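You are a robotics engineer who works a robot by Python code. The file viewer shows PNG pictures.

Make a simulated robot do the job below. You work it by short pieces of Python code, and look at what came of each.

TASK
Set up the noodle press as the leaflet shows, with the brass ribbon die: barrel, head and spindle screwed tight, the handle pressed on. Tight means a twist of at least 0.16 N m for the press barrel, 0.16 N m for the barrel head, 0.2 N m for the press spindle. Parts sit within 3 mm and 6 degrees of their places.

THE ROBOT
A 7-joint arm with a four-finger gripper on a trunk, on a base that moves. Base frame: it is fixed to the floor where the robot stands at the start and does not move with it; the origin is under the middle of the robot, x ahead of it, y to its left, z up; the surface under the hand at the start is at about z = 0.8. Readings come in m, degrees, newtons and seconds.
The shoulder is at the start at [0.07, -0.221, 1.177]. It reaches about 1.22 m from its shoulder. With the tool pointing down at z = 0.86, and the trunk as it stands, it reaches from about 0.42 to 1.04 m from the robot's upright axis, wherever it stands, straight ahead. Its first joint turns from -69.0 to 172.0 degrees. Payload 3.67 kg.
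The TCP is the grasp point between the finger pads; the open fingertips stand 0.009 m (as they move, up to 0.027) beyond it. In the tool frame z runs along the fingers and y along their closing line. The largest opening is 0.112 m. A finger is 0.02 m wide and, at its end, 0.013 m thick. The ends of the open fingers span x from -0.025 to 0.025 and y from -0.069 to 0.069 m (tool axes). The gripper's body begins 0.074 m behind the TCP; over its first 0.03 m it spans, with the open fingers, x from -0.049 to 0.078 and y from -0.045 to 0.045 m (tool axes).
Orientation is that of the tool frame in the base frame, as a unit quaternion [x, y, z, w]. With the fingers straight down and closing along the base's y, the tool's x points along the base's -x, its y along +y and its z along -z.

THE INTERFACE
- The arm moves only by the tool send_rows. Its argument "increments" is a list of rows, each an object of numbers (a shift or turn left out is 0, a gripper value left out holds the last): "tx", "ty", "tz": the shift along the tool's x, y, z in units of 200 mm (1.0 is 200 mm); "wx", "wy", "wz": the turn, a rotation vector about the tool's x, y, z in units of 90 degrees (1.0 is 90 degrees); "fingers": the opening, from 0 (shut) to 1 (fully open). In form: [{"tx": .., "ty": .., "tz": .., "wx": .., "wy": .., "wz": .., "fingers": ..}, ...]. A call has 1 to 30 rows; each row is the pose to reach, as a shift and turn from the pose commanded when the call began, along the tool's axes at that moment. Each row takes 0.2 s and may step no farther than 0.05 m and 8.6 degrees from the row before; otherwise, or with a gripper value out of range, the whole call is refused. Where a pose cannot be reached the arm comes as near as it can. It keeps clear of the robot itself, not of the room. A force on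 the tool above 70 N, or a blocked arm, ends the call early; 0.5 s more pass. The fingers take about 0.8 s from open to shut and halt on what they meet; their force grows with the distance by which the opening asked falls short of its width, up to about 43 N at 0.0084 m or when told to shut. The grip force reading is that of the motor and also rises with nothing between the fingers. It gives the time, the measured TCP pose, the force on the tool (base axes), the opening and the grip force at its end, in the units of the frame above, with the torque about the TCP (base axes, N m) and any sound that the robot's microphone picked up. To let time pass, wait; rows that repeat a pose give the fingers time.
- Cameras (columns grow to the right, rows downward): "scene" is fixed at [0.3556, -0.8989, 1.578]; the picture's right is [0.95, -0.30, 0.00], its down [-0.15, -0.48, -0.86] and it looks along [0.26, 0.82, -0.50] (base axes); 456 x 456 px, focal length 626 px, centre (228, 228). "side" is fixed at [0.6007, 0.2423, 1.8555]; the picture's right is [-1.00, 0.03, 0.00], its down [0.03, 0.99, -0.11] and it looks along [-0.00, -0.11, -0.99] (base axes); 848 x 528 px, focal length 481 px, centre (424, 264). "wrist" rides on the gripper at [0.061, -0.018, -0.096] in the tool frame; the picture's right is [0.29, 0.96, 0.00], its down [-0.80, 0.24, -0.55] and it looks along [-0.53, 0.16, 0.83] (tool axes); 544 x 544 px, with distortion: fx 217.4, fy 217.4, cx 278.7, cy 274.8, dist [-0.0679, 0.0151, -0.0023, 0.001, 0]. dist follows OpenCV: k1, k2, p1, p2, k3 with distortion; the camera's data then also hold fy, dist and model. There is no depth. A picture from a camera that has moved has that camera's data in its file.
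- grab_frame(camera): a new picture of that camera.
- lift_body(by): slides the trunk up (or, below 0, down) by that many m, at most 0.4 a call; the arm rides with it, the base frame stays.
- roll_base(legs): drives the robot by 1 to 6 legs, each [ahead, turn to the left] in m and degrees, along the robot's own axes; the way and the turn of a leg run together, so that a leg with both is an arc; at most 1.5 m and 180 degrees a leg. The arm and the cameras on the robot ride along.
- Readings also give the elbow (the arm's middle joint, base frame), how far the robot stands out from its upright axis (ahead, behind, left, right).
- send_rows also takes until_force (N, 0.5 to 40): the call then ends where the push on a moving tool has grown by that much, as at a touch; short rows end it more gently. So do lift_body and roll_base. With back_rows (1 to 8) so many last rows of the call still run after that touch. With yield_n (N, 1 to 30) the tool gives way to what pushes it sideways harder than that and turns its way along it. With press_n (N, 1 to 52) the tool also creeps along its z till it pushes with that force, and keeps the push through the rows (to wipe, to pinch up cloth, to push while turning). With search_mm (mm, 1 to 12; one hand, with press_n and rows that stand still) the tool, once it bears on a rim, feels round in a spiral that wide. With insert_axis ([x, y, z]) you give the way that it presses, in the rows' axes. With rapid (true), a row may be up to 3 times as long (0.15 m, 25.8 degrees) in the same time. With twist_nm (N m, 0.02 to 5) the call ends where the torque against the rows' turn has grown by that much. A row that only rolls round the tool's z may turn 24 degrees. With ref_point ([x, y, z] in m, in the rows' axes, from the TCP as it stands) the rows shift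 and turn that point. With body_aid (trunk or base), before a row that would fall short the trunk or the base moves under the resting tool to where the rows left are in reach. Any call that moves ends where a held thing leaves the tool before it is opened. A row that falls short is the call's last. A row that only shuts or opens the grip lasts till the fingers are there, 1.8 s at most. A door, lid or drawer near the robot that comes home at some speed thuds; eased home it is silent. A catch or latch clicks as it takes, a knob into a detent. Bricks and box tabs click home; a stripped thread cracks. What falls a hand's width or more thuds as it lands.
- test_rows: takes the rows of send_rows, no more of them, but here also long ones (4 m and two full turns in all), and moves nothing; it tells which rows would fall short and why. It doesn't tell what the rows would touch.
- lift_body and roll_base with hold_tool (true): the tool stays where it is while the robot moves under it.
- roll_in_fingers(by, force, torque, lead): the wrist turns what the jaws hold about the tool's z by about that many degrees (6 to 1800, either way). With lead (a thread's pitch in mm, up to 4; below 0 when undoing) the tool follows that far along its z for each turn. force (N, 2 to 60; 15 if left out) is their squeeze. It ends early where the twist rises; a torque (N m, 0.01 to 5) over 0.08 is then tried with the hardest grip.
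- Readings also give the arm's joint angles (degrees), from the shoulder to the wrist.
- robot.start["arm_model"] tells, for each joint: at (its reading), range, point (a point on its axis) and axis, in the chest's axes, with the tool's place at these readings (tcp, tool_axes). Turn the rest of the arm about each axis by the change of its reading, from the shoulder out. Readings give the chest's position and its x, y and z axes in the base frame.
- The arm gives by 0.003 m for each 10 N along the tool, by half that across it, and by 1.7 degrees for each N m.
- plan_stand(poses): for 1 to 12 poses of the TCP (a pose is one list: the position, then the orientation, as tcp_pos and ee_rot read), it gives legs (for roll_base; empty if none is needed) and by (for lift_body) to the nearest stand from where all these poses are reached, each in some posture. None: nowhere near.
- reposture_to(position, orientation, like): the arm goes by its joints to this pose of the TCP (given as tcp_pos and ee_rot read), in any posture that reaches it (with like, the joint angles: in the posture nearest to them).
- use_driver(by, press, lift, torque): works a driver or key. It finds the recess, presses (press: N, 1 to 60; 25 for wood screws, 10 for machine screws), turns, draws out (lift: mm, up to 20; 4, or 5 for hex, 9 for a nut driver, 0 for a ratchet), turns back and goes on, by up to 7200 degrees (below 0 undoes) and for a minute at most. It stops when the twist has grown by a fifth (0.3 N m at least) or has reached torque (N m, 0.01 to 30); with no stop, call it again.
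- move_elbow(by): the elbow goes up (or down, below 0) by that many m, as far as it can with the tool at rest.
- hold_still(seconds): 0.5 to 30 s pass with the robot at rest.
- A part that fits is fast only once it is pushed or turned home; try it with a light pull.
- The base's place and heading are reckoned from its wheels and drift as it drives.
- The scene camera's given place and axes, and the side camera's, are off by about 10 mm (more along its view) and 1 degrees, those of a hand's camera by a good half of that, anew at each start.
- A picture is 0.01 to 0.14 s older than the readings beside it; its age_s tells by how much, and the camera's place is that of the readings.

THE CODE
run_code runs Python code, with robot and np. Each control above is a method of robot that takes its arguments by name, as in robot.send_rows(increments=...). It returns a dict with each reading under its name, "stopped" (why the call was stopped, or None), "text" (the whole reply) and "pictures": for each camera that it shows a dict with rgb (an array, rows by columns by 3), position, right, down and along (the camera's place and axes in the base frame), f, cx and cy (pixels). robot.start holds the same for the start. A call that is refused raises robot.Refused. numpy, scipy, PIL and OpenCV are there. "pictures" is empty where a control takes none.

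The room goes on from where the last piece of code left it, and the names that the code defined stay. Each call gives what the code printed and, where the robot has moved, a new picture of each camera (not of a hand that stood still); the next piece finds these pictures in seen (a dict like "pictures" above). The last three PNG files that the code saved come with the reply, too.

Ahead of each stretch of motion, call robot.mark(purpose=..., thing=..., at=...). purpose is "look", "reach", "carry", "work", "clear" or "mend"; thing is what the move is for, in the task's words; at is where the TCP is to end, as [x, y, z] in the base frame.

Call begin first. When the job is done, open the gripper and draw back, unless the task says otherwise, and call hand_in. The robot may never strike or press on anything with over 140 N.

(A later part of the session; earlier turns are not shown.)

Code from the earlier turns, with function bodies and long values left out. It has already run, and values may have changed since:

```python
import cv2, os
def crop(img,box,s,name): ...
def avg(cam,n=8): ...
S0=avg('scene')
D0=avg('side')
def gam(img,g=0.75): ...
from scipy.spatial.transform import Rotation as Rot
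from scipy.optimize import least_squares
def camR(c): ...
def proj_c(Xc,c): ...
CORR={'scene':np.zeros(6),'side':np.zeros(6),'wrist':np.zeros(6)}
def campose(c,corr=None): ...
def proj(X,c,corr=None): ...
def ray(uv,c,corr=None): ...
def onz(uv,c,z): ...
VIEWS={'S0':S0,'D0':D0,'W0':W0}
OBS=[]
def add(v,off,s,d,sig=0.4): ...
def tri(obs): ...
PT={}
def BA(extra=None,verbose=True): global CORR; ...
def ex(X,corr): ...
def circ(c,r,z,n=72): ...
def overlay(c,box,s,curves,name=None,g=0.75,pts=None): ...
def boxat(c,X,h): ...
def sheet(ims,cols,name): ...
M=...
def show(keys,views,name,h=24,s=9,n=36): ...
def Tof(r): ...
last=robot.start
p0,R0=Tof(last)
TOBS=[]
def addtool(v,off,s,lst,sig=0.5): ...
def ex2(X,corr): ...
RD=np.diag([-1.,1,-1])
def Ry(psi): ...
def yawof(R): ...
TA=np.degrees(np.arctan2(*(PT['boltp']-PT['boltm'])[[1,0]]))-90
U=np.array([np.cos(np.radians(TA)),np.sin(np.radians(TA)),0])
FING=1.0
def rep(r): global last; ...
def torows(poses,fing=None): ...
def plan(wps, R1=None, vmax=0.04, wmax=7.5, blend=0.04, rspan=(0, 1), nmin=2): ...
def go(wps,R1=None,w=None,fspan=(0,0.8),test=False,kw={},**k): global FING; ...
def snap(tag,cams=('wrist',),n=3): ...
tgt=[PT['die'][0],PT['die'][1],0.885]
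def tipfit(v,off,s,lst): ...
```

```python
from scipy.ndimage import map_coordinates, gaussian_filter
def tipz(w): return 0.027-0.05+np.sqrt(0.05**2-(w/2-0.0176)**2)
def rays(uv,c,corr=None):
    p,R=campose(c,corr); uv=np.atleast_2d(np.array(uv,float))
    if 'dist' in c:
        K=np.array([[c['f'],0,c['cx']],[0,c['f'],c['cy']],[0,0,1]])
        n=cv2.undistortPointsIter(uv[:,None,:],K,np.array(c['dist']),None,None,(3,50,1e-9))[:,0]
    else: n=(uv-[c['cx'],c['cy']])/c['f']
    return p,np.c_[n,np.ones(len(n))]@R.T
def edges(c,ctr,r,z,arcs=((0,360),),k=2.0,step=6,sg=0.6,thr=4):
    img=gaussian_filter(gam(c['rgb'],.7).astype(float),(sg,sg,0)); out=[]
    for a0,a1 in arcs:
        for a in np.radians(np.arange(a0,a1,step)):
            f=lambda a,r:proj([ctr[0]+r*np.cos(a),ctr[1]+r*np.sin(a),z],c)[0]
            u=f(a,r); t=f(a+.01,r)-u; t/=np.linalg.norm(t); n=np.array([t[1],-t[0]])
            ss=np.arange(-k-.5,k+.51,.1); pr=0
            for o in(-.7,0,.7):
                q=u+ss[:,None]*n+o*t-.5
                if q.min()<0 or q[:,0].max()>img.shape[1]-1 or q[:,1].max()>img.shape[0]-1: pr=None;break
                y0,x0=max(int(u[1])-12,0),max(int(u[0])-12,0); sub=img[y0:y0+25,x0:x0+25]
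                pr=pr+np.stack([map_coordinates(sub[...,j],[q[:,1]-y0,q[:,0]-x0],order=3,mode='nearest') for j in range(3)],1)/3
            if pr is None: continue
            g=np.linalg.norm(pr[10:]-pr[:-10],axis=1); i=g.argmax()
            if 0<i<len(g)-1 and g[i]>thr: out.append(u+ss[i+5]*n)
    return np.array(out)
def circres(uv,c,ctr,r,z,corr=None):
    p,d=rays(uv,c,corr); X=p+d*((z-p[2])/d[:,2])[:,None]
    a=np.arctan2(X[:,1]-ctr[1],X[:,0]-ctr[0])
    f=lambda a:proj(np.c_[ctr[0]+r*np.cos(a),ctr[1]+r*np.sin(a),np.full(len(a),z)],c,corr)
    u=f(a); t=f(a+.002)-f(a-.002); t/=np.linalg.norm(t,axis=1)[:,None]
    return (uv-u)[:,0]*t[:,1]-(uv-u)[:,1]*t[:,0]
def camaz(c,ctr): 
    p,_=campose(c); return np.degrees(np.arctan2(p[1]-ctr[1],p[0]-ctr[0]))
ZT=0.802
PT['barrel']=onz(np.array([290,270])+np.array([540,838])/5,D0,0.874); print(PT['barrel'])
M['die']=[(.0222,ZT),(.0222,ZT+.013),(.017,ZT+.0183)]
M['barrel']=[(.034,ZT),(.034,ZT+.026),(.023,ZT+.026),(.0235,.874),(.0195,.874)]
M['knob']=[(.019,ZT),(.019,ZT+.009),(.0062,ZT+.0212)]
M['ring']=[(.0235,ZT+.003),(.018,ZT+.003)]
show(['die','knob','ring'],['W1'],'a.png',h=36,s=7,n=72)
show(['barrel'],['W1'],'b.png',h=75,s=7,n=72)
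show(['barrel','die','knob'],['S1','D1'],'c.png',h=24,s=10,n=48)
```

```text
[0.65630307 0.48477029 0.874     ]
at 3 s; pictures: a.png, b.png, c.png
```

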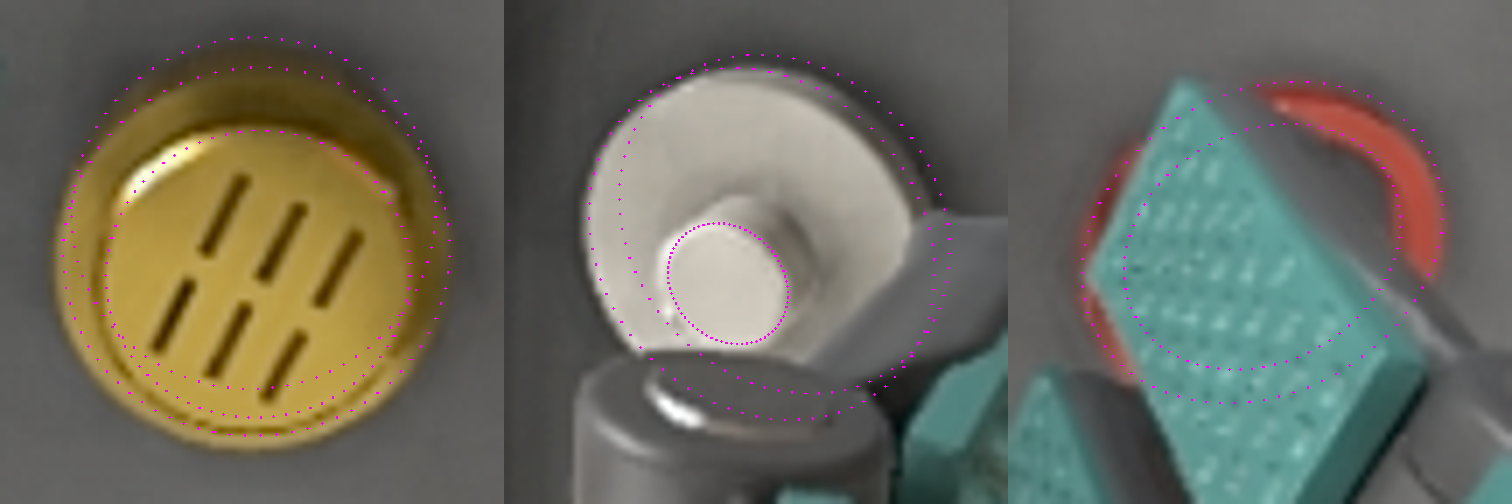

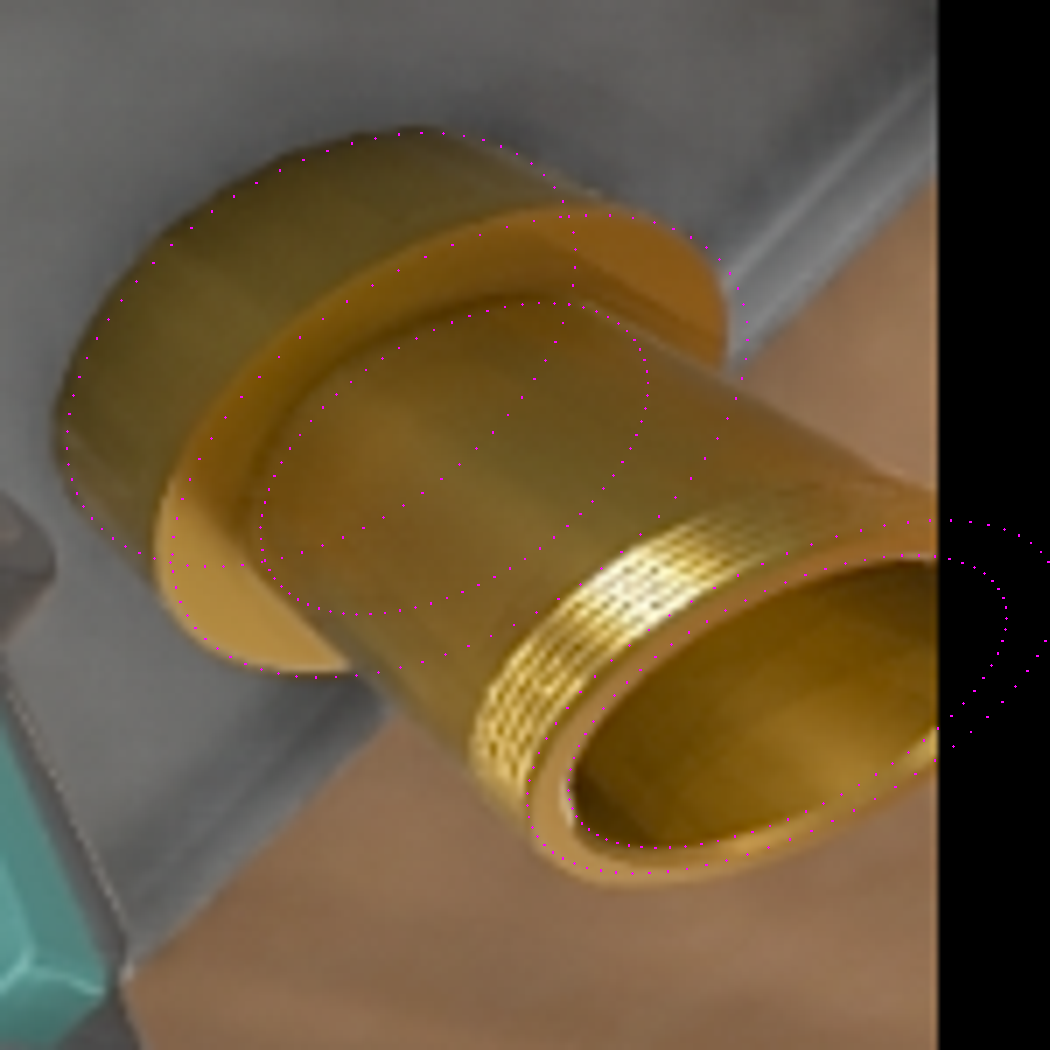

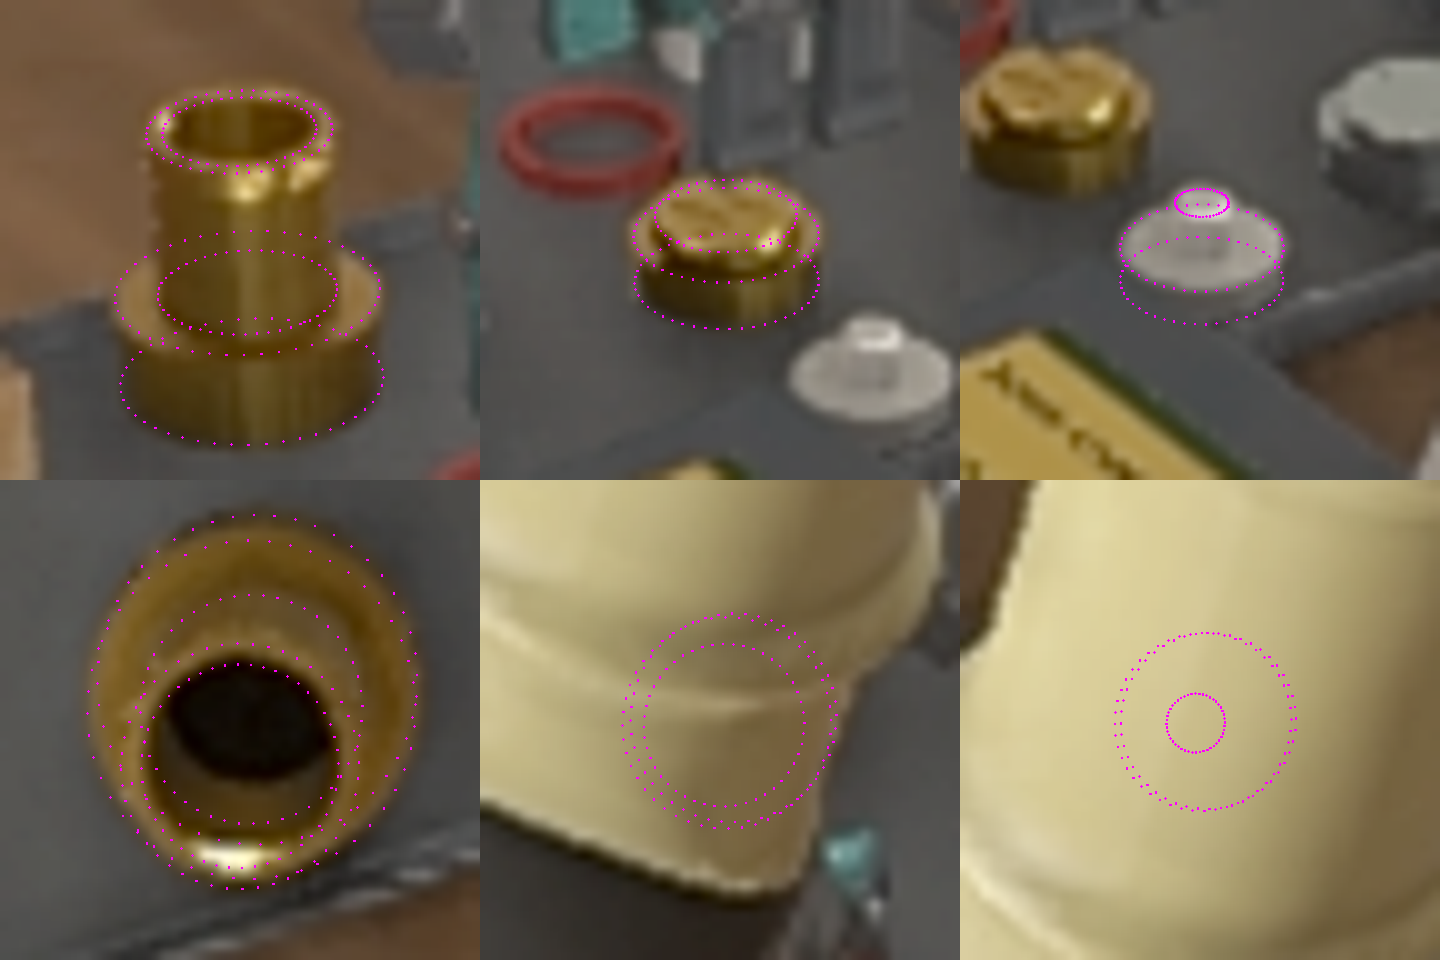

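```python
def fitc(v,ctr,r,z,arcs=((0,360),),k=2.0,step=6,fixr=False,it=2,pts=None,quiet=False):
    c=VIEWS[v]; ctr=np.array(ctr[:2],float)
    for i in range(it):
        uv=edges(c,ctr,r,z,arcs,k if i==0 else min(k,1.2),step) if pts is None else np.array(pts,float)
        f=(lambda x:circres(uv,c,x[:2],r,z)) if fixr else (lambda x:circres(uv,c,x[:2],x[2],z))
        s=least_squares(f,[*ctr] if fixr else [*ctr,r],loss='soft_l1',f_scale=.25,x_scale=.001)
        ctr=s.x[:2]; r=r if fixr else s.x[2]
    if not quiet: print(v,'ctr',np.round(ctr,4),'r %.4f z %.4f n %d med %.2f'%(r,z,len(uv),np.median(abs(s.fun))))
    return ctr,r,uv
def addc(name,v,ctr,r,z,sig=.3,**k):
    ctr,r,uv=fitc(v,ctr,r,z,**k)
    OBS[:]=[o for o in OBS if not(o[0]==v and o[1]==name)]
    OBS.append((v,name,proj([*ctr,z],VIEWS[v])[0],sig)); return ctr,r
b=PT['barrel']
addc('btop','W1',b,.0195,.874); addc('btop','S1',b,.0195,.874,k=1.2); addc('btop','D1',b,.0195,.874,k=1.2,arcs=((0,200),(250,290)))
b=PT['bowl']
for v in('S0','D0','W0','W1'):
    az=camaz(VIEWS[v],b)
    addc('bowl',v,b,.0565,b[2],arcs=((az+100,az+260),) if v!='D0' else ((0,360),),sig=.5 if v!='W1' else 1,k=2 if v!='W1' else 4,fixr=(v!='D0')) if v=='D0' else fitc(v,b,.0565,b[2],arcs=((az+90,az+270),),k=2 if v!='W1' else 4)
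for px,sy,uv in [(.025,1,(983,653)),(.005,1,(930,764)),(-.005,1,(901,821)),(-.025,1,(861,909)),(.025,-1,(596,540))]:
    addtool('W1',(100,60),4,[((px,sy*.0587/2,tipz(.0587)),uv)],0.7)
addtool('S1',(150,150),10,[((.025,.0293,.0256),(507,617)),((.005,.0293,.0256),(587,601))],0.5)
BA(ex2)
for v,Xt,uv,sg in TOBS[-7:]:
    c=VIEWS[v]; print(v,Xt,np.round(proj(c['tcp']+c['R']@Xt,c)[0]-uv,2))
```

```text
W1 ctr [0.6567 0.4854] r 0.0191 z 0.8740 n 42 med 0.15
S1 ctr [0.6573 0.4852] r 0.0180 z 0.8740 n 60 med 0.10
D1 ctr [0.6558 0.4832] r 0.0194 z 0.8740 n 31 med 0.11
S0 ctr [0.5913 0.2945] r 0.0561 z 0.8342 n 30 med 0.09
D0 ctr [0.5909 0.2936] r 0.0560 z 0.8342 n 60 med 0.10
W0 ctr [0.5923 0.2947] r 0.0558 z 0.8342 n 28 med 0.12
W1 ctr [0.6145 0.2009] r 0.1506 z 0.8342 n 2 med 0.00
scene [  2.    3.4 -11.9] [-0.3   0.04  0.14] sd [3.1 3.5 5. ]
side [-2.   0.2  1.8] [-0.17  0.19 -0.36] sd [4.7 4.7 2.5]
wrist [-4.7 -0.4 -1.7] [-0.78 -0.3   0.49] sd [0.3 0.3 0.3]
ba_mm [ 0.6551 -0.2025  0.8099] sd [1.3 1.6 1.7] [('S0', 0.2), ('D0', 0.4), ('W0', 0.3)]
ba_mp [ 0.5997 -0.0146  0.8095] sd [1.  1.  1.7] [('S0', 0.4), ('D0', 0.4), ('W0', 0.7)]
ba_pm [ 0.7957 -0.1616  0.8097] sd [1.7 1.6 1.7] [('S0', 0.1), ('D0', 0.1)]
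ba_pp [0.7406 0.0265 0.8097] sd [1.3 1.  1.7] [('D0', 0.2), ('W0', 0.1)]
boltm [ 0.7196 -0.1599  0.9001] sd [1.5 1.6 1.6] [('S0', 0.1), ('D0', 0.1)]
boltp [ 0.6774 -0.017   0.9   ] sd [1.2 1.3 1.6] [('S0', 0.2), ('D0', 0.2)]
bowl [0.5913 0.2938 0.8354] sd [0.9 1.3 1.8] [('S0', 0.0), ('D0', 0.0)]
br_mm [ 0.687  -0.1846  0.895 ] sd [1.4 1.6 1.5] [('S0', 0.2), ('D0', 0.2)]
br_mp [ 0.6375 -0.013   0.895 ] sd [1.1 1.2 1.5] [('S0', 0.2), ('D0', 0.2)]
br_pm [ 0.7585 -0.1632  0.895 ] sd [1.5 1.6 1.5] [('S0', 0.1), ('D0', 0.1)]
br_pp [0.7082 0.0083 0.8952] sd [1.2 1.2 1.5] [('S0', 0.4), ('D0', 0.2)]
btop [0.6567 0.4828 0.8757] sd [0.3 1.3 0.8] [('W1', 0.1), ('S1', 0.2), ('D1', 0.3)]
c_mm [0.5831 0.0404 0.8731] sd [0.9 0.8 1.7] [('S0', 0.4), ('W0', 0.3)]
c_mp [0.5591 0.1127 0.8733] sd [0.8 0.8 1.8] [('S0', 0.2), ('W0', 0.1)]
c_pm [0.6825 0.0735 0.8743] sd [1.  0.8 1.6] [('S0', 0.3), ('D0', 0.1), ('W0', 0.2)]
c_pp [0.6598 0.1455 0.8737] sd [0.9 0.8 1.6] [('S0', 0.3), ('D0', 0.1), ('W0', 0.4)]
die [0.7182 0.3274 0.8217] sd [0.5 0.4 1.5] [('S0', 0.4), ('D0', 0.2), ('W0', 0.7), ('W1', 0.0)]
dough [0.7624 0.5112 0.8431] sd [1.1 1.8 2.2] [('S0', 0.1), ('D0', 0.1)]
gdie [0.798  0.2952 0.8216] sd [1.1 1.1 1.5] [('S0', 0.2), ('D0', 0.1), ('W0', 0.3)]
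head [0.5047 0.4409 0.84  ] sd [0.7 1.6 1.8] [('S0', 0.0), ('D0', 0.3), ('W0', 0.2)]
hub [0.4464 0.3906 0.8239] sd [0.8 1.5 1.9] [('S0', 0.4), ('D0', 0.3), ('W0', 0.4)]
knob [0.7336 0.2617 0.8241] sd [0.6 0.4 1.3] [('S0', 0.3), ('D0', 0.4), ('W0', 0.1), ('W1', 0.1)]
ring [0.705  0.3975 0.8076] sd [1.  1.5 2.1] [('S0', 0.1), ('D0', 0.1)]
sdie [0.7565 0.4381 0.8215] sd [1.1 1.5 1.5] [('S0', 0.2), ('D0', 0.1)]
seat [ 0.6978 -0.0877  0.9004] sd [1.3 1.4 1.7] [('S0', 0.2), ('D0', 0.2)]
spin [0.5691 0.4628 0.8872] sd [0.7 1.5 1.6] [('S0', 0.5), ('D0', 0.1), ('W0', 0.2)]
W1 [0.025      0.02935    0.02559977] [ 0.41 -0.07]
W1 [0.005      0.02935    0.02559977] [0.04 0.72]
W1 [-0.005       0.02935     0.02559977] [ 1.17 -0.78]
W1 [-0.025       0.02935     0.02559977] [0.14 0.07]
W1 [ 0.025      -0.02935     0.02559977] [0.13 0.01]
S1 [0.025  0.0293 0.0256] [ 0.68 -0.31]
S1 [0.005  0.0293 0.0256] [-0.22 -1.02]
at 3 s; pictures: none, as the robot has not moved
```

```python
c=VIEWS['W1']
a=onz(np.array([100,60])+np.array([767,624])/4,c,.8217); b=onz(np.array([100,60])+np.array([719,723])/4,c,.8217)
print('slot yaw',np.degrees(np.arctan2(*(b-a)[[1,0]])))
def grip(w,n=1,**kw):
    return rep(robot.send_rows(increments=[{'fingers':float(w/0.112)}]*n,**kw))
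tgt=[0.7182,0.3274,0.8378]
robot.mark(purpose='reach',thing='brass ribbon die',at=tgt)
go([tgt],Ry(TA),vmax=0.015)
snap(2)
crop(gam(VIEWS['W2']['rgb'],.85),(180,150,400,350),6,'a.png')
c=VIEWS['W2']; print(onz([0,0],c,0) is None)
show(['die'],['W2'],'b.png',h=50,s=8,n=72)
```

```text
slot yaw 8.9348789542699
t 4.5 tcp [0.7172, 0.3273, 0.8387] yaw 16.6 tilt [-0.02  0.11] F [-0.3, 0.1, -0.2] T [0.02, -0.01, -0.04] w 0.0587 gf 0.1 stopped None J [109.1, -16.9, 48.1, 71.3, -50.8, -55.5, 51.9]
  | joints allow a turn about the tool's z of: [130.0, -230.0]
mount [ 0.059  -0.0187 -0.0977] age 0.107
False
at 5 s; pictures: scene, wrist, side, a.png, b.png
```

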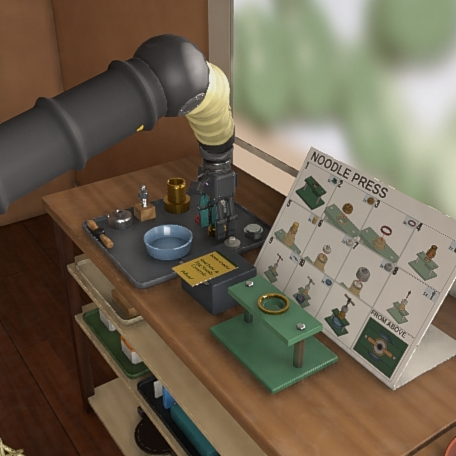

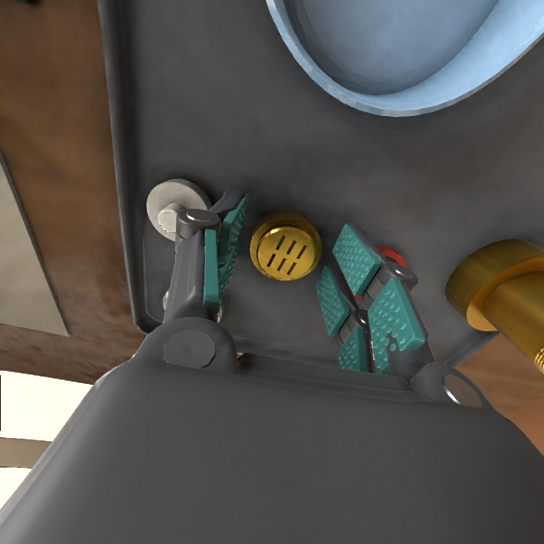

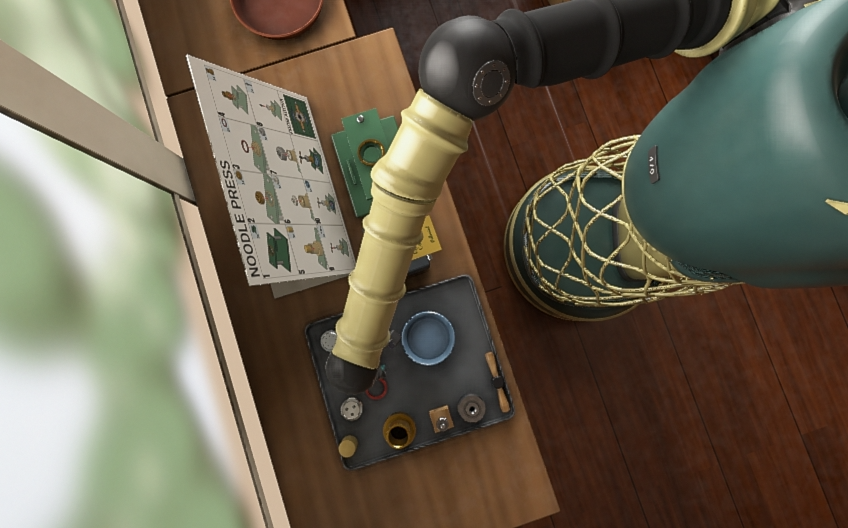

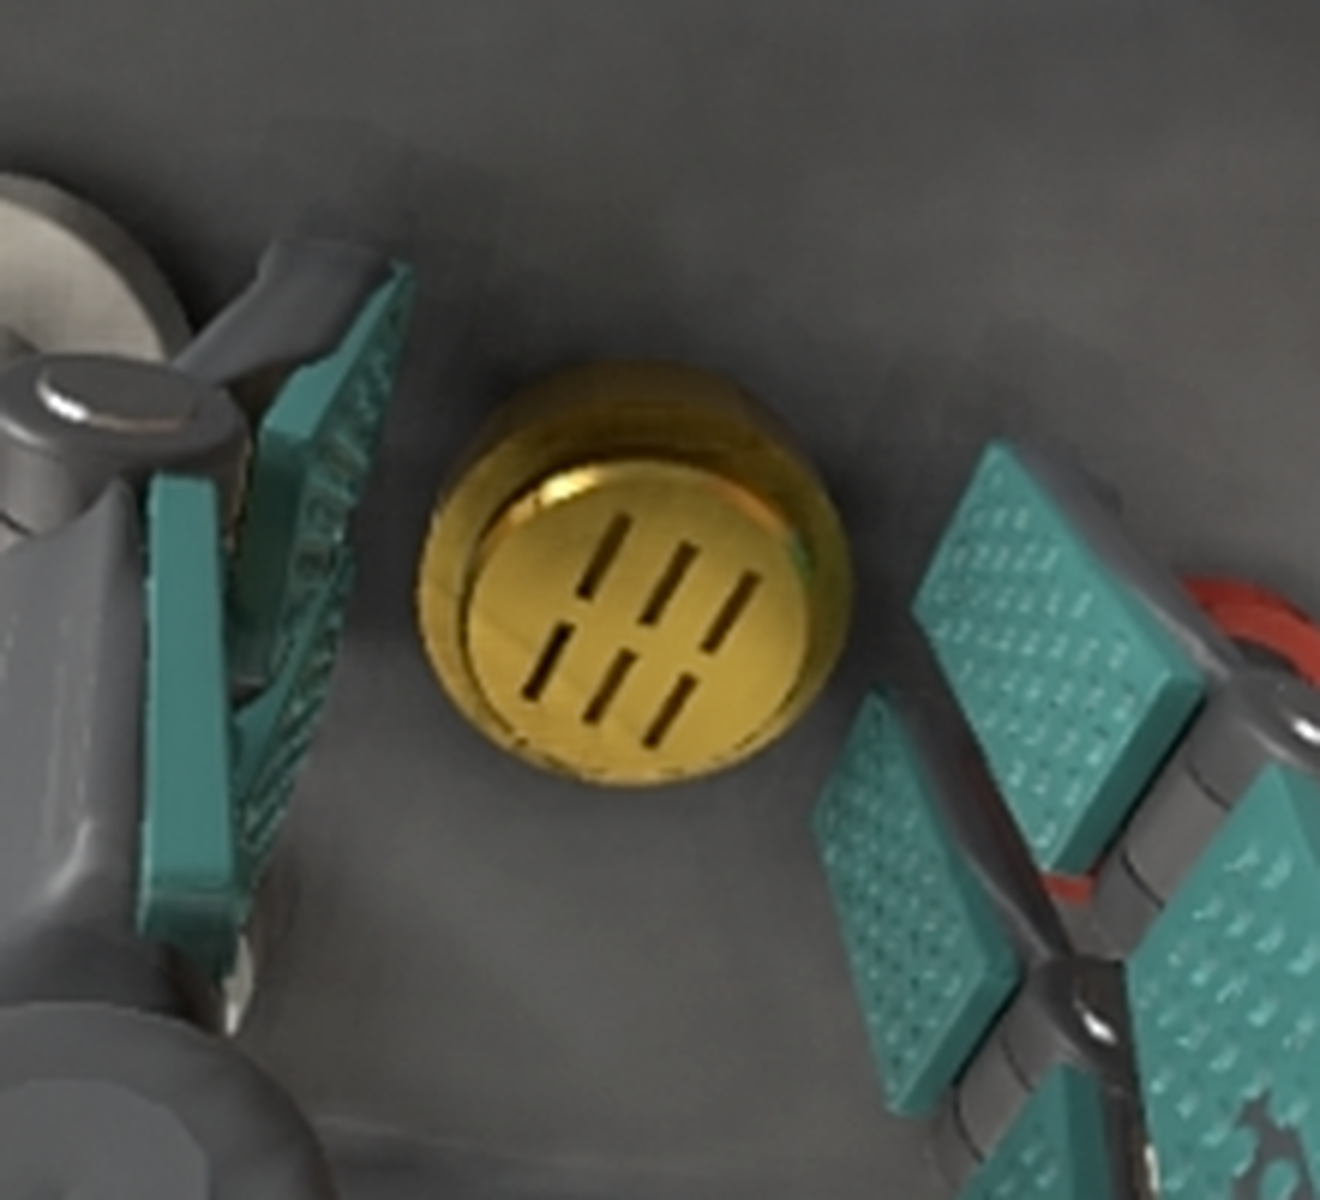

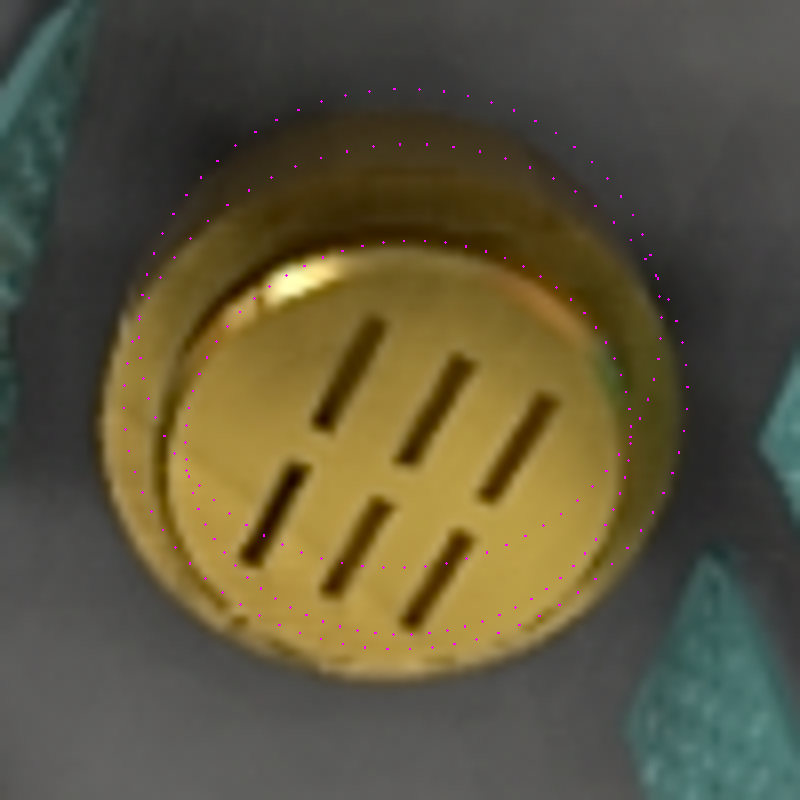

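```python
print('cam delta',VIEWS['W2']['position']-VIEWS['W1']['position'],'tcp delta',VIEWS['W2']['tcp']-VIEWS['W1']['tcp'],'cmd',np.array(tgt)-VIEWS['W1']['tcp'])
print('cam delta',VIEWS['W1']['position']-VIEWS['W0']['position'])
for k in('W0','W1','W2'):
    c=VIEWS[k]; print(k,c['position'],c['tcp'],Rot.from_matrix(c['R'].T@camR(c)).as_rotvec(degrees=True))
print(seen['wrist']['position'],last['pictures'].keys() and last['pictures']['wrist']['position'])
g=robot.grab_frame(camera='wrist'); print({k:v for k,v in g.items() if k!='pictures'})
c=VIEWS['W2']
uv=np.array([180,150])+np.array([638,636])/6
for z in(.820,.8215,.823):
    X=onz(uv,c,z); print(z,X,(X-c['tcp'])@c['R'])
for z in (.8165,.818,.8195):
    fitc('W1',PT['die'],.0222,z,arcs=((-110,140),)); fitc('W2',PT['die'],.0222,z,arcs=((-90,110),),k=3)
```

```text
cam delta [ 0.0014  0.0004 -0.044 ] tcp delta [ 0.0004  0.0015 -0.0456] cmd [ 0.0014  0.0016 -0.0465]
cam delta [ 0.1792  0.1954 -0.1942]
W0 [0.4854 0.0966 1.1745] [0.545 0.114 1.077] [-28.95870782 -21.39113608  70.98588774]
W1 [0.6646 0.292  0.9803] [0.7168 0.3258 0.8843] [-28.8967716  -21.56506366  71.13673966]
W2 [0.666  0.2924 0.9363] [0.7172 0.3273 0.8387] [-28.95019298 -21.52593313  71.0394436 ]
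[0.666  0.2924 0.9363] dict_keys([])
{'stopped': None, 'text': 'taken', 'taken': ''}
0.82 [0.72096026 0.32803511 0.82      ] [-0.00380848 -0.00040357  0.01870033]
0.8215 [0.72027734 0.32752088 0.8215    ] [-0.0030078  -0.00069898  0.01719952]
0.823 [0.71959442 0.32700664 0.823     ] [-0.00220711 -0.00099439  0.0156987 ]
W1 ctr [0.7194 0.3276] r 0.0225 z 0.8165 n 42 med 0.08
W2 ctr [0.72   0.3272] r 0.0227 z 0.8165 n 33 med 0.07
W1 ctr [0.7189 0.3273] r 0.0223 z 0.8180 n 42 med 0.08
W2 ctr [0.7194 0.3268] r 0.0224 z 0.8180 n 33 med 0.08
W1 ctr [0.7184 0.3269] r 0.0221 z 0.8195 n 42 med 0.08
W2 ctr [0.7188 0.3263] r 0.0221 z 0.8195 n 33 med 0.08
at 5 s; pictures: none, as the robot has not moved
```

```python
m0=np.array([0.0594,-0.0179,-0.0970]); Rm0=Rot.from_rotvec([-28.935,-21.494,71.054],degrees=True).as_matrix()
def fixview(c):
    c['tcp_read']=c.get('tcp_read',c['tcp']); c['R']=camR(c)@Rm0.T; c['tcp']=c['position']-c['R']@m0
for k in('W0','W1','W2'): fixview(VIEWS[k]); print(k,VIEWS[k]['tcp'],VIEWS[k]['tcp_read'])
MOUNTS=[]
def snap(tag,cams=('wrist',),n=3):
    for cam in cams:
        c=avg(cam,n); c['name']=cam; c['tcp'],c['R']=Tof(last); c['w']=last['grip_width']
        VIEWS[{'wrist':'W','scene':'S','side':'D'}[cam]+str(tag)]=c
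        if cam=='wrist':
            fixview(c); MOUNTS.append((c['tcp']-c['tcp_read'],yawof(c['R'])))
            print('cam-derived tcp',np.round(c['tcp'],4),'minus read',np.round((c['tcp']-c['tcp_read'])*1e3,1))
def toolview(v):
    c=dict(VIEWS[v]); R=RD@Rm0   # a view in a frame where the tool stands at the origin, pointing down, yaw 0
    c.update(position=RD@m0,right=R[:,0],down=R[:,1],along=R[:,2],tcp=np.zeros(3),R=RD); VIEWS['T'+v]=c; return 'T'+v
add('W2',(180,150),6,dict(die=(638,636)),0.6)
addtool('W2',(180,150),6,[((.025,.02935,.0256),(995,439)),((.005,.02935,.0256),(911,606)),((-.005,.02935,.0256),(870,692)),((-.025,.02935,.0256),(809,825)),((.025,-.02935,.0256),(416,267))],0.5)
BA(ex2,False); print(CORR['wrist'][:3]*1e3,np.degrees(CORR['wrist'][3:]),PT['die'],PT['seat'],PT['btop'])
t=toolview('W2')
for z in(-.018,-.0195,-.021): fitc(t,(0.002,0),.0222,z,arcs=((-100,100),),k=3)
```

```text
W0 [0.54468217 0.1144915  1.07742637] [0.545 0.114 1.077]
W1 [0.71671367 0.32614829 0.88347113] [0.7168 0.3258 0.8843]
W2 [0.71786685 0.32667998 0.83938518] [0.7172 0.3273 0.8387]
[-4.03572501 -0.70289129 -2.01751749] [-0.90782116 -0.34742342  0.33959453] [0.71791494 0.32739722 0.82299681] [ 0.69830552 -0.08711485  0.90115188] [0.65601554 0.48248262 0.87591655]
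TW2 ctr [-0.0004 -0.0006] r 0.0218 z -0.0180 n 33 med 0.06
TW2 ctr [ 0.0003 -0.0003] r 0.0221 z -0.0195 n 33 med 0.09
TW2 ctr [ 0.0011 -0.    ] r 0.0224 z -0.0210 n 33 med 0.06
at 5 s; pictures: none, as the robot has not moved
```

```python
grip(0.037)
snap(3)
t=toolview('W3')
for z in(-.018,-.0195,-.021): fitc(t,(0.0,0),.0222,z,arcs=((-60,60),(130,160),(200,230)),k=2)
crop(gam(VIEWS['W3']['rgb'],.85),(180,150,400,350),5,'a.png')
```

```text
t 5.3 tcp [0.7173, 0.3275, 0.8388] yaw 16.6 tilt [0.1  0.13] F [0.5, 0.1, 1.3] T [-0.02, 0.0, -0.02] w 0.044 gf 34.1 stopped None J [109.1, -17.0, 48.1, 71.2, -50.7, -55.5, 52.0]
  | mean force: [-0.24, 0.01, 0.78] | joints allow a turn about the tool's z of: [130.0, -230.0]
cam-derived tcp [0.7179 0.3269 0.8395] minus read [ 0.6 -0.6  0.7]
TW3 ctr [-0.0002 -0.0007] r 0.0219 z -0.0180 n 27 med 0.14
TW3 ctr [ 0.0005 -0.0005] r 0.0222 z -0.0195 n 25 med 0.16
TW3 ctr [ 0.0012 -0.0002] r 0.0224 z -0.0210 n 24 med 0.11
at 5 s; pictures: scene, wrist, side, a.png
```

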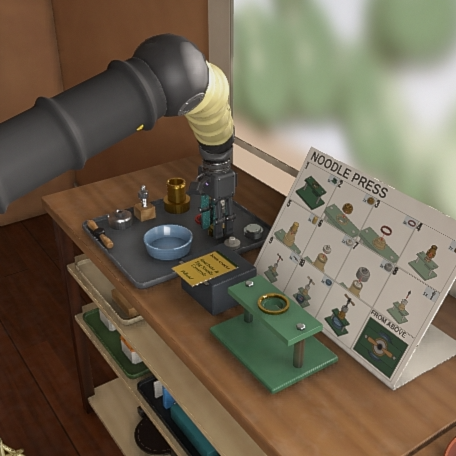

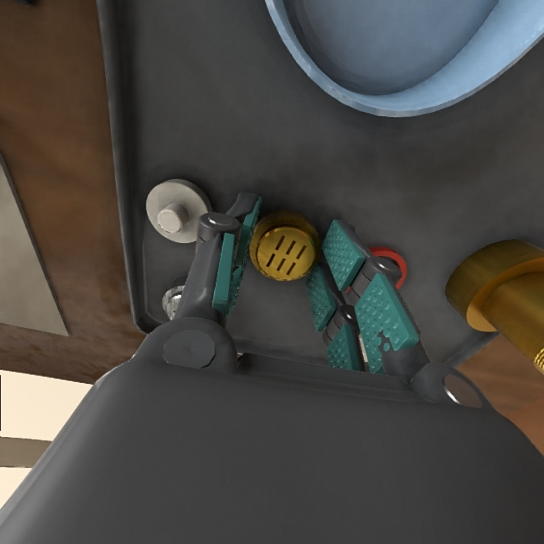

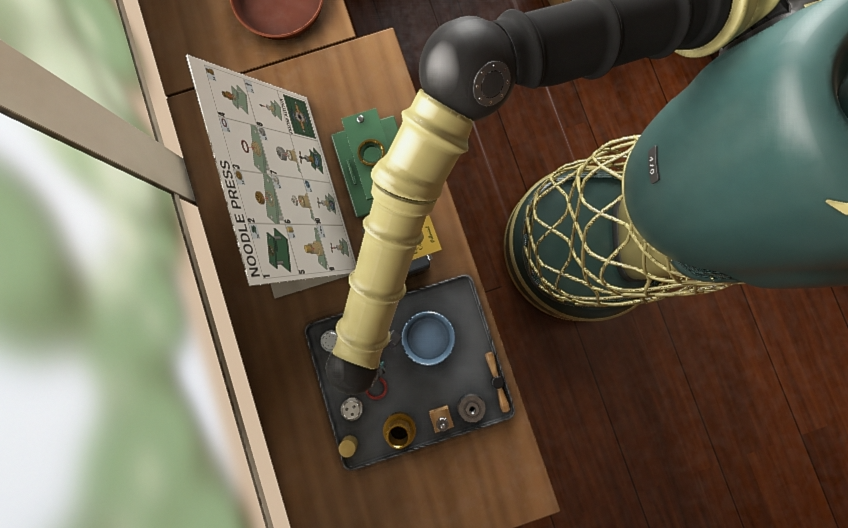

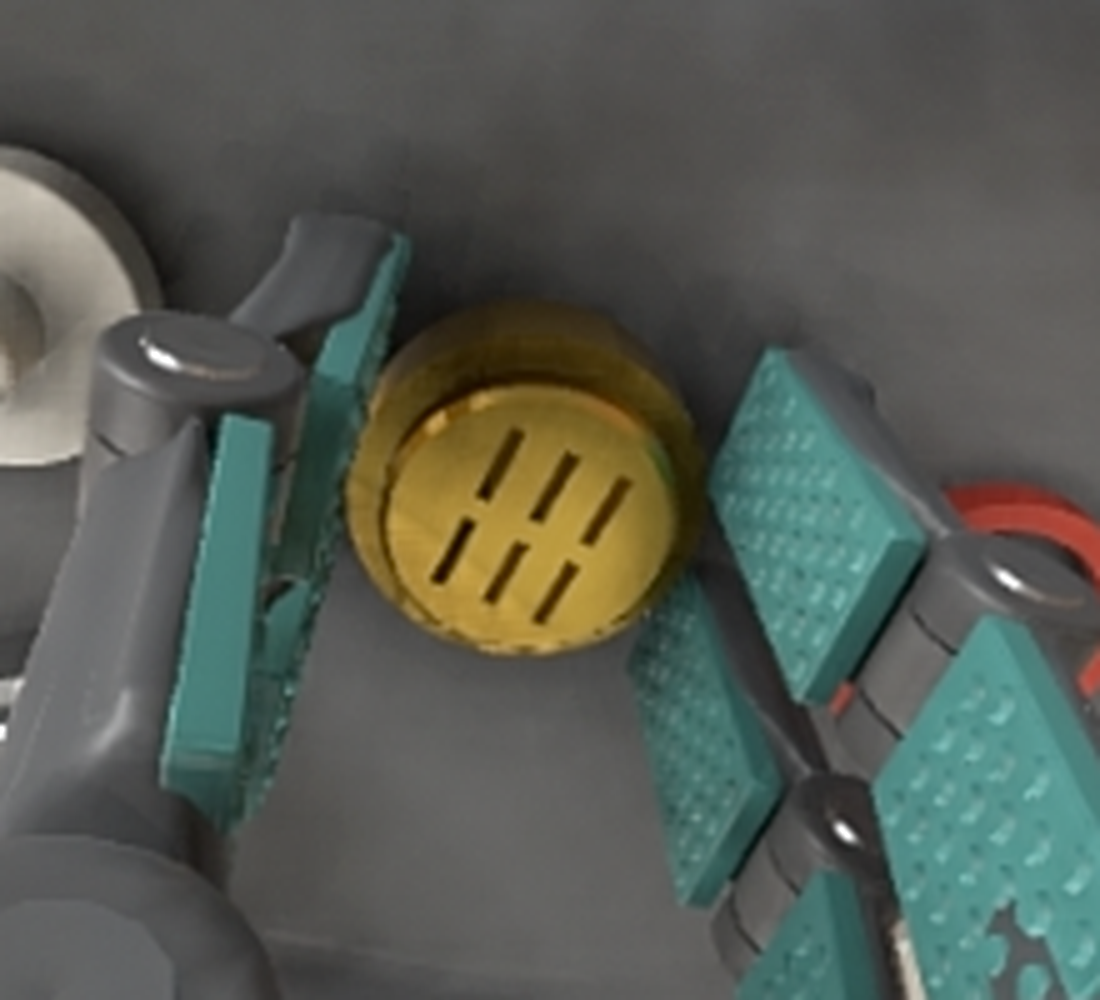

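```python
s=PT['seat']; p,_=Tof(last)
robot.mark(purpose='carry',thing='brass ribbon die',at=[s[0],s[1],0.929])
go([[p[0],p[1],0.97],[0.675,0.12,0.99],[s[0],s[1],0.98]],Ry(TA+7.5),blend=0.08,rspan=(0.15,0.9))
snap(4,('wrist','scene'))
crop(gam(VIEWS['W4']['rgb'],.85),(120,90,440,330),5,'a.png')
show(['seat'],['W4'],'b.png',h=60,s=8,n=72)
```

```text
t 9.0 tcp [0.6962, -0.0881, 0.9818] yaw 23.8 tilt [-0.2  -0.16] F [0.3, -0.9, -2.1] T [-0.01, -0.04, 0.01] w 0.044 gf 34.2 stopped None J [129.4, 24.6, 41.2, 108.8, -59.5, -55.5, 34.9]
  | joints allow a turn about the tool's z of: [190.0, -210.0]
cam-derived tcp [ 0.6964 -0.0892  0.9819] minus read [ 0.2 -1.1  0.1]
at 9 s; pictures: scene, wrist, side, a.png, b.png
```

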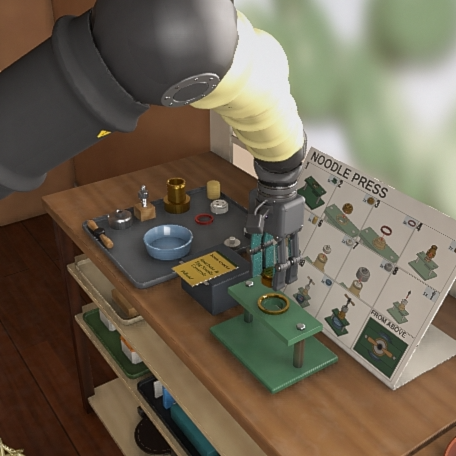

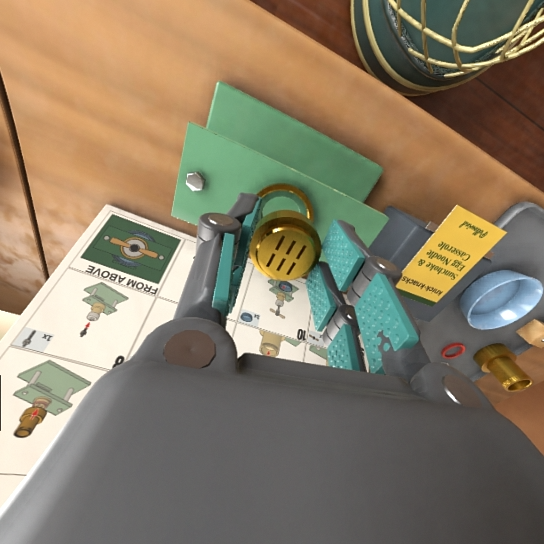

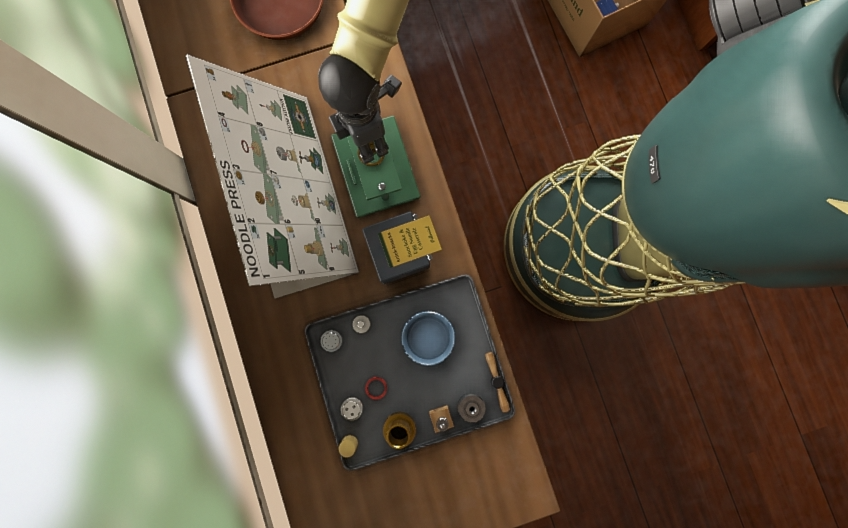

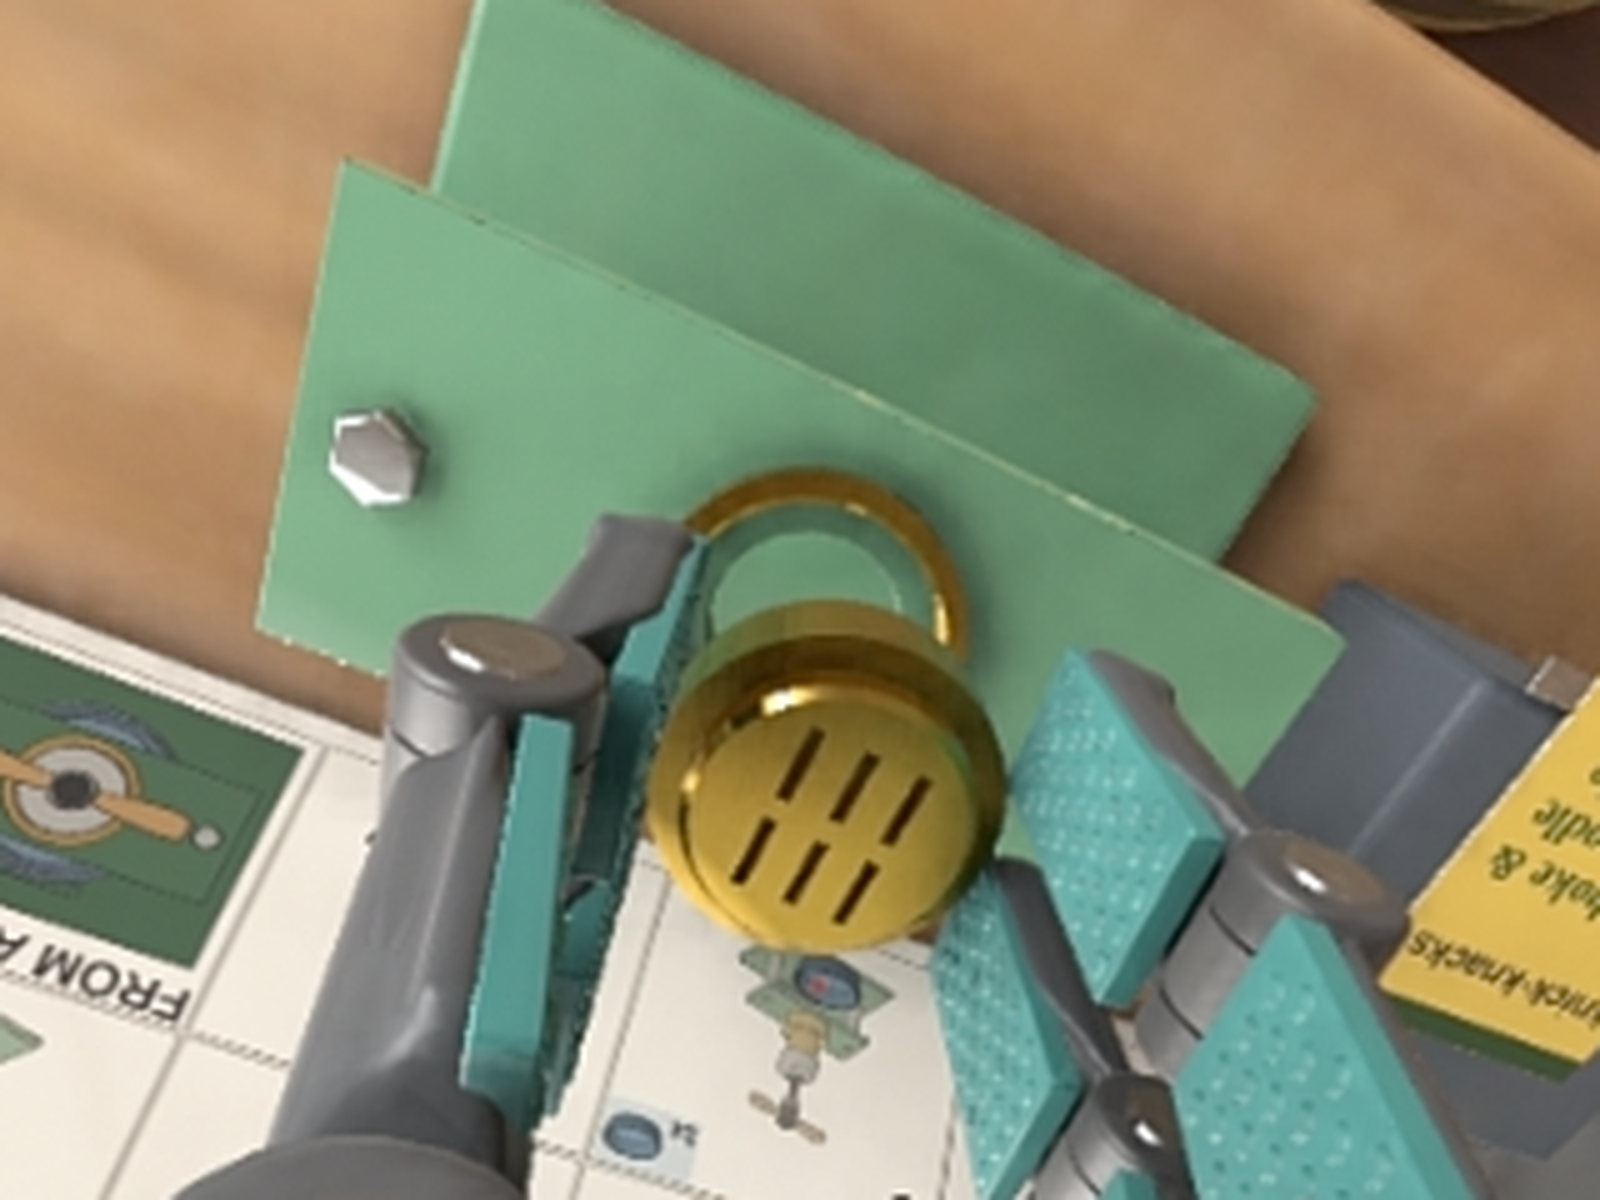

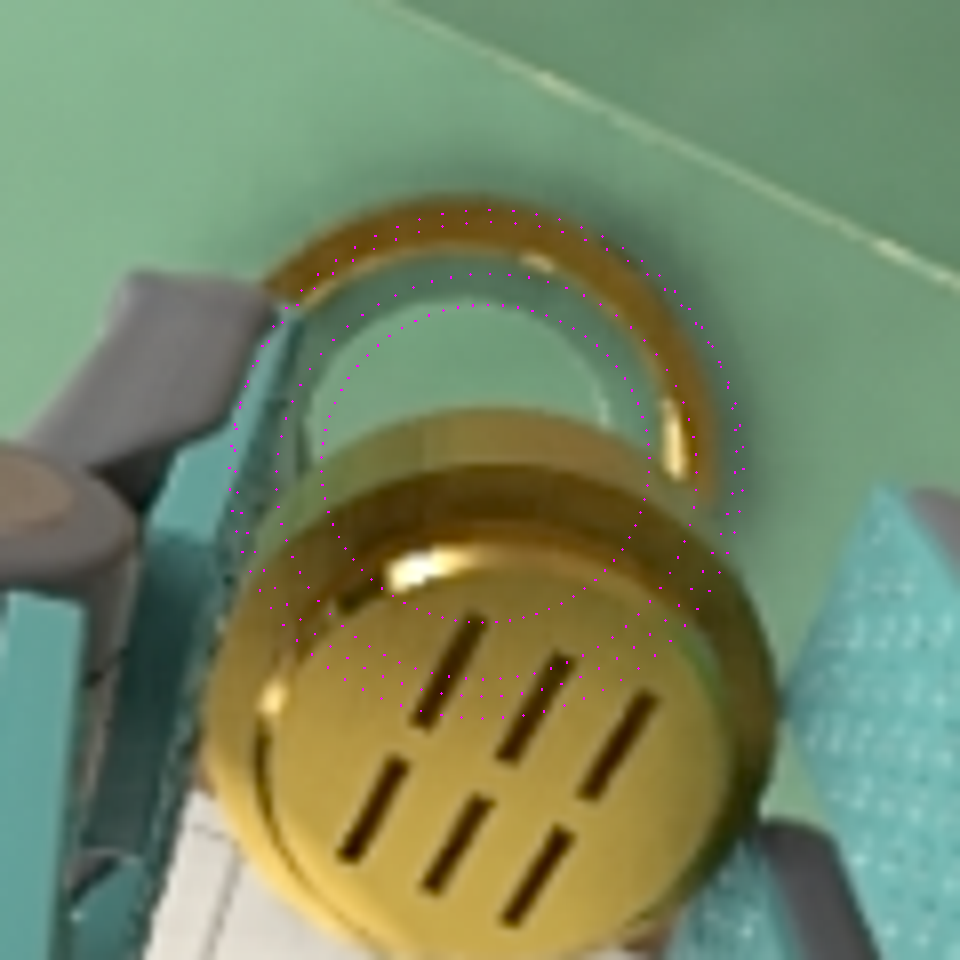

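```python
add('W4',(120,90),5,dict(br_mm=(342,157),br_mp=(1346,640),br_pm=(255,628),ba_mp=(1317,398),boltm=(374,459)),0.4)
c=VIEWS['W4']
ims=[overlay(c,(195,65,245,115),10,[],pts=[PT['ba_mm']]),overlay(c,(390,195,520,315),6,[],pts=[PT[k] for k in('c_mm','c_mp','c_pm','c_pp')]),overlay(c,(434,310,544,410),7,[],pts=[PT[k] for k in('btop','ring')])]
sheet(ims,3,'a.png')
im=crop(c['rgb'],(0,195,200,450),5,'b.png').rotate(180); im.save('b.png')
crop(gam(VIEWS['S4']['rgb']),(235,235,315,325),10,'c.png')
```

```text
at 9 s; pictures: b.png, c.png
```

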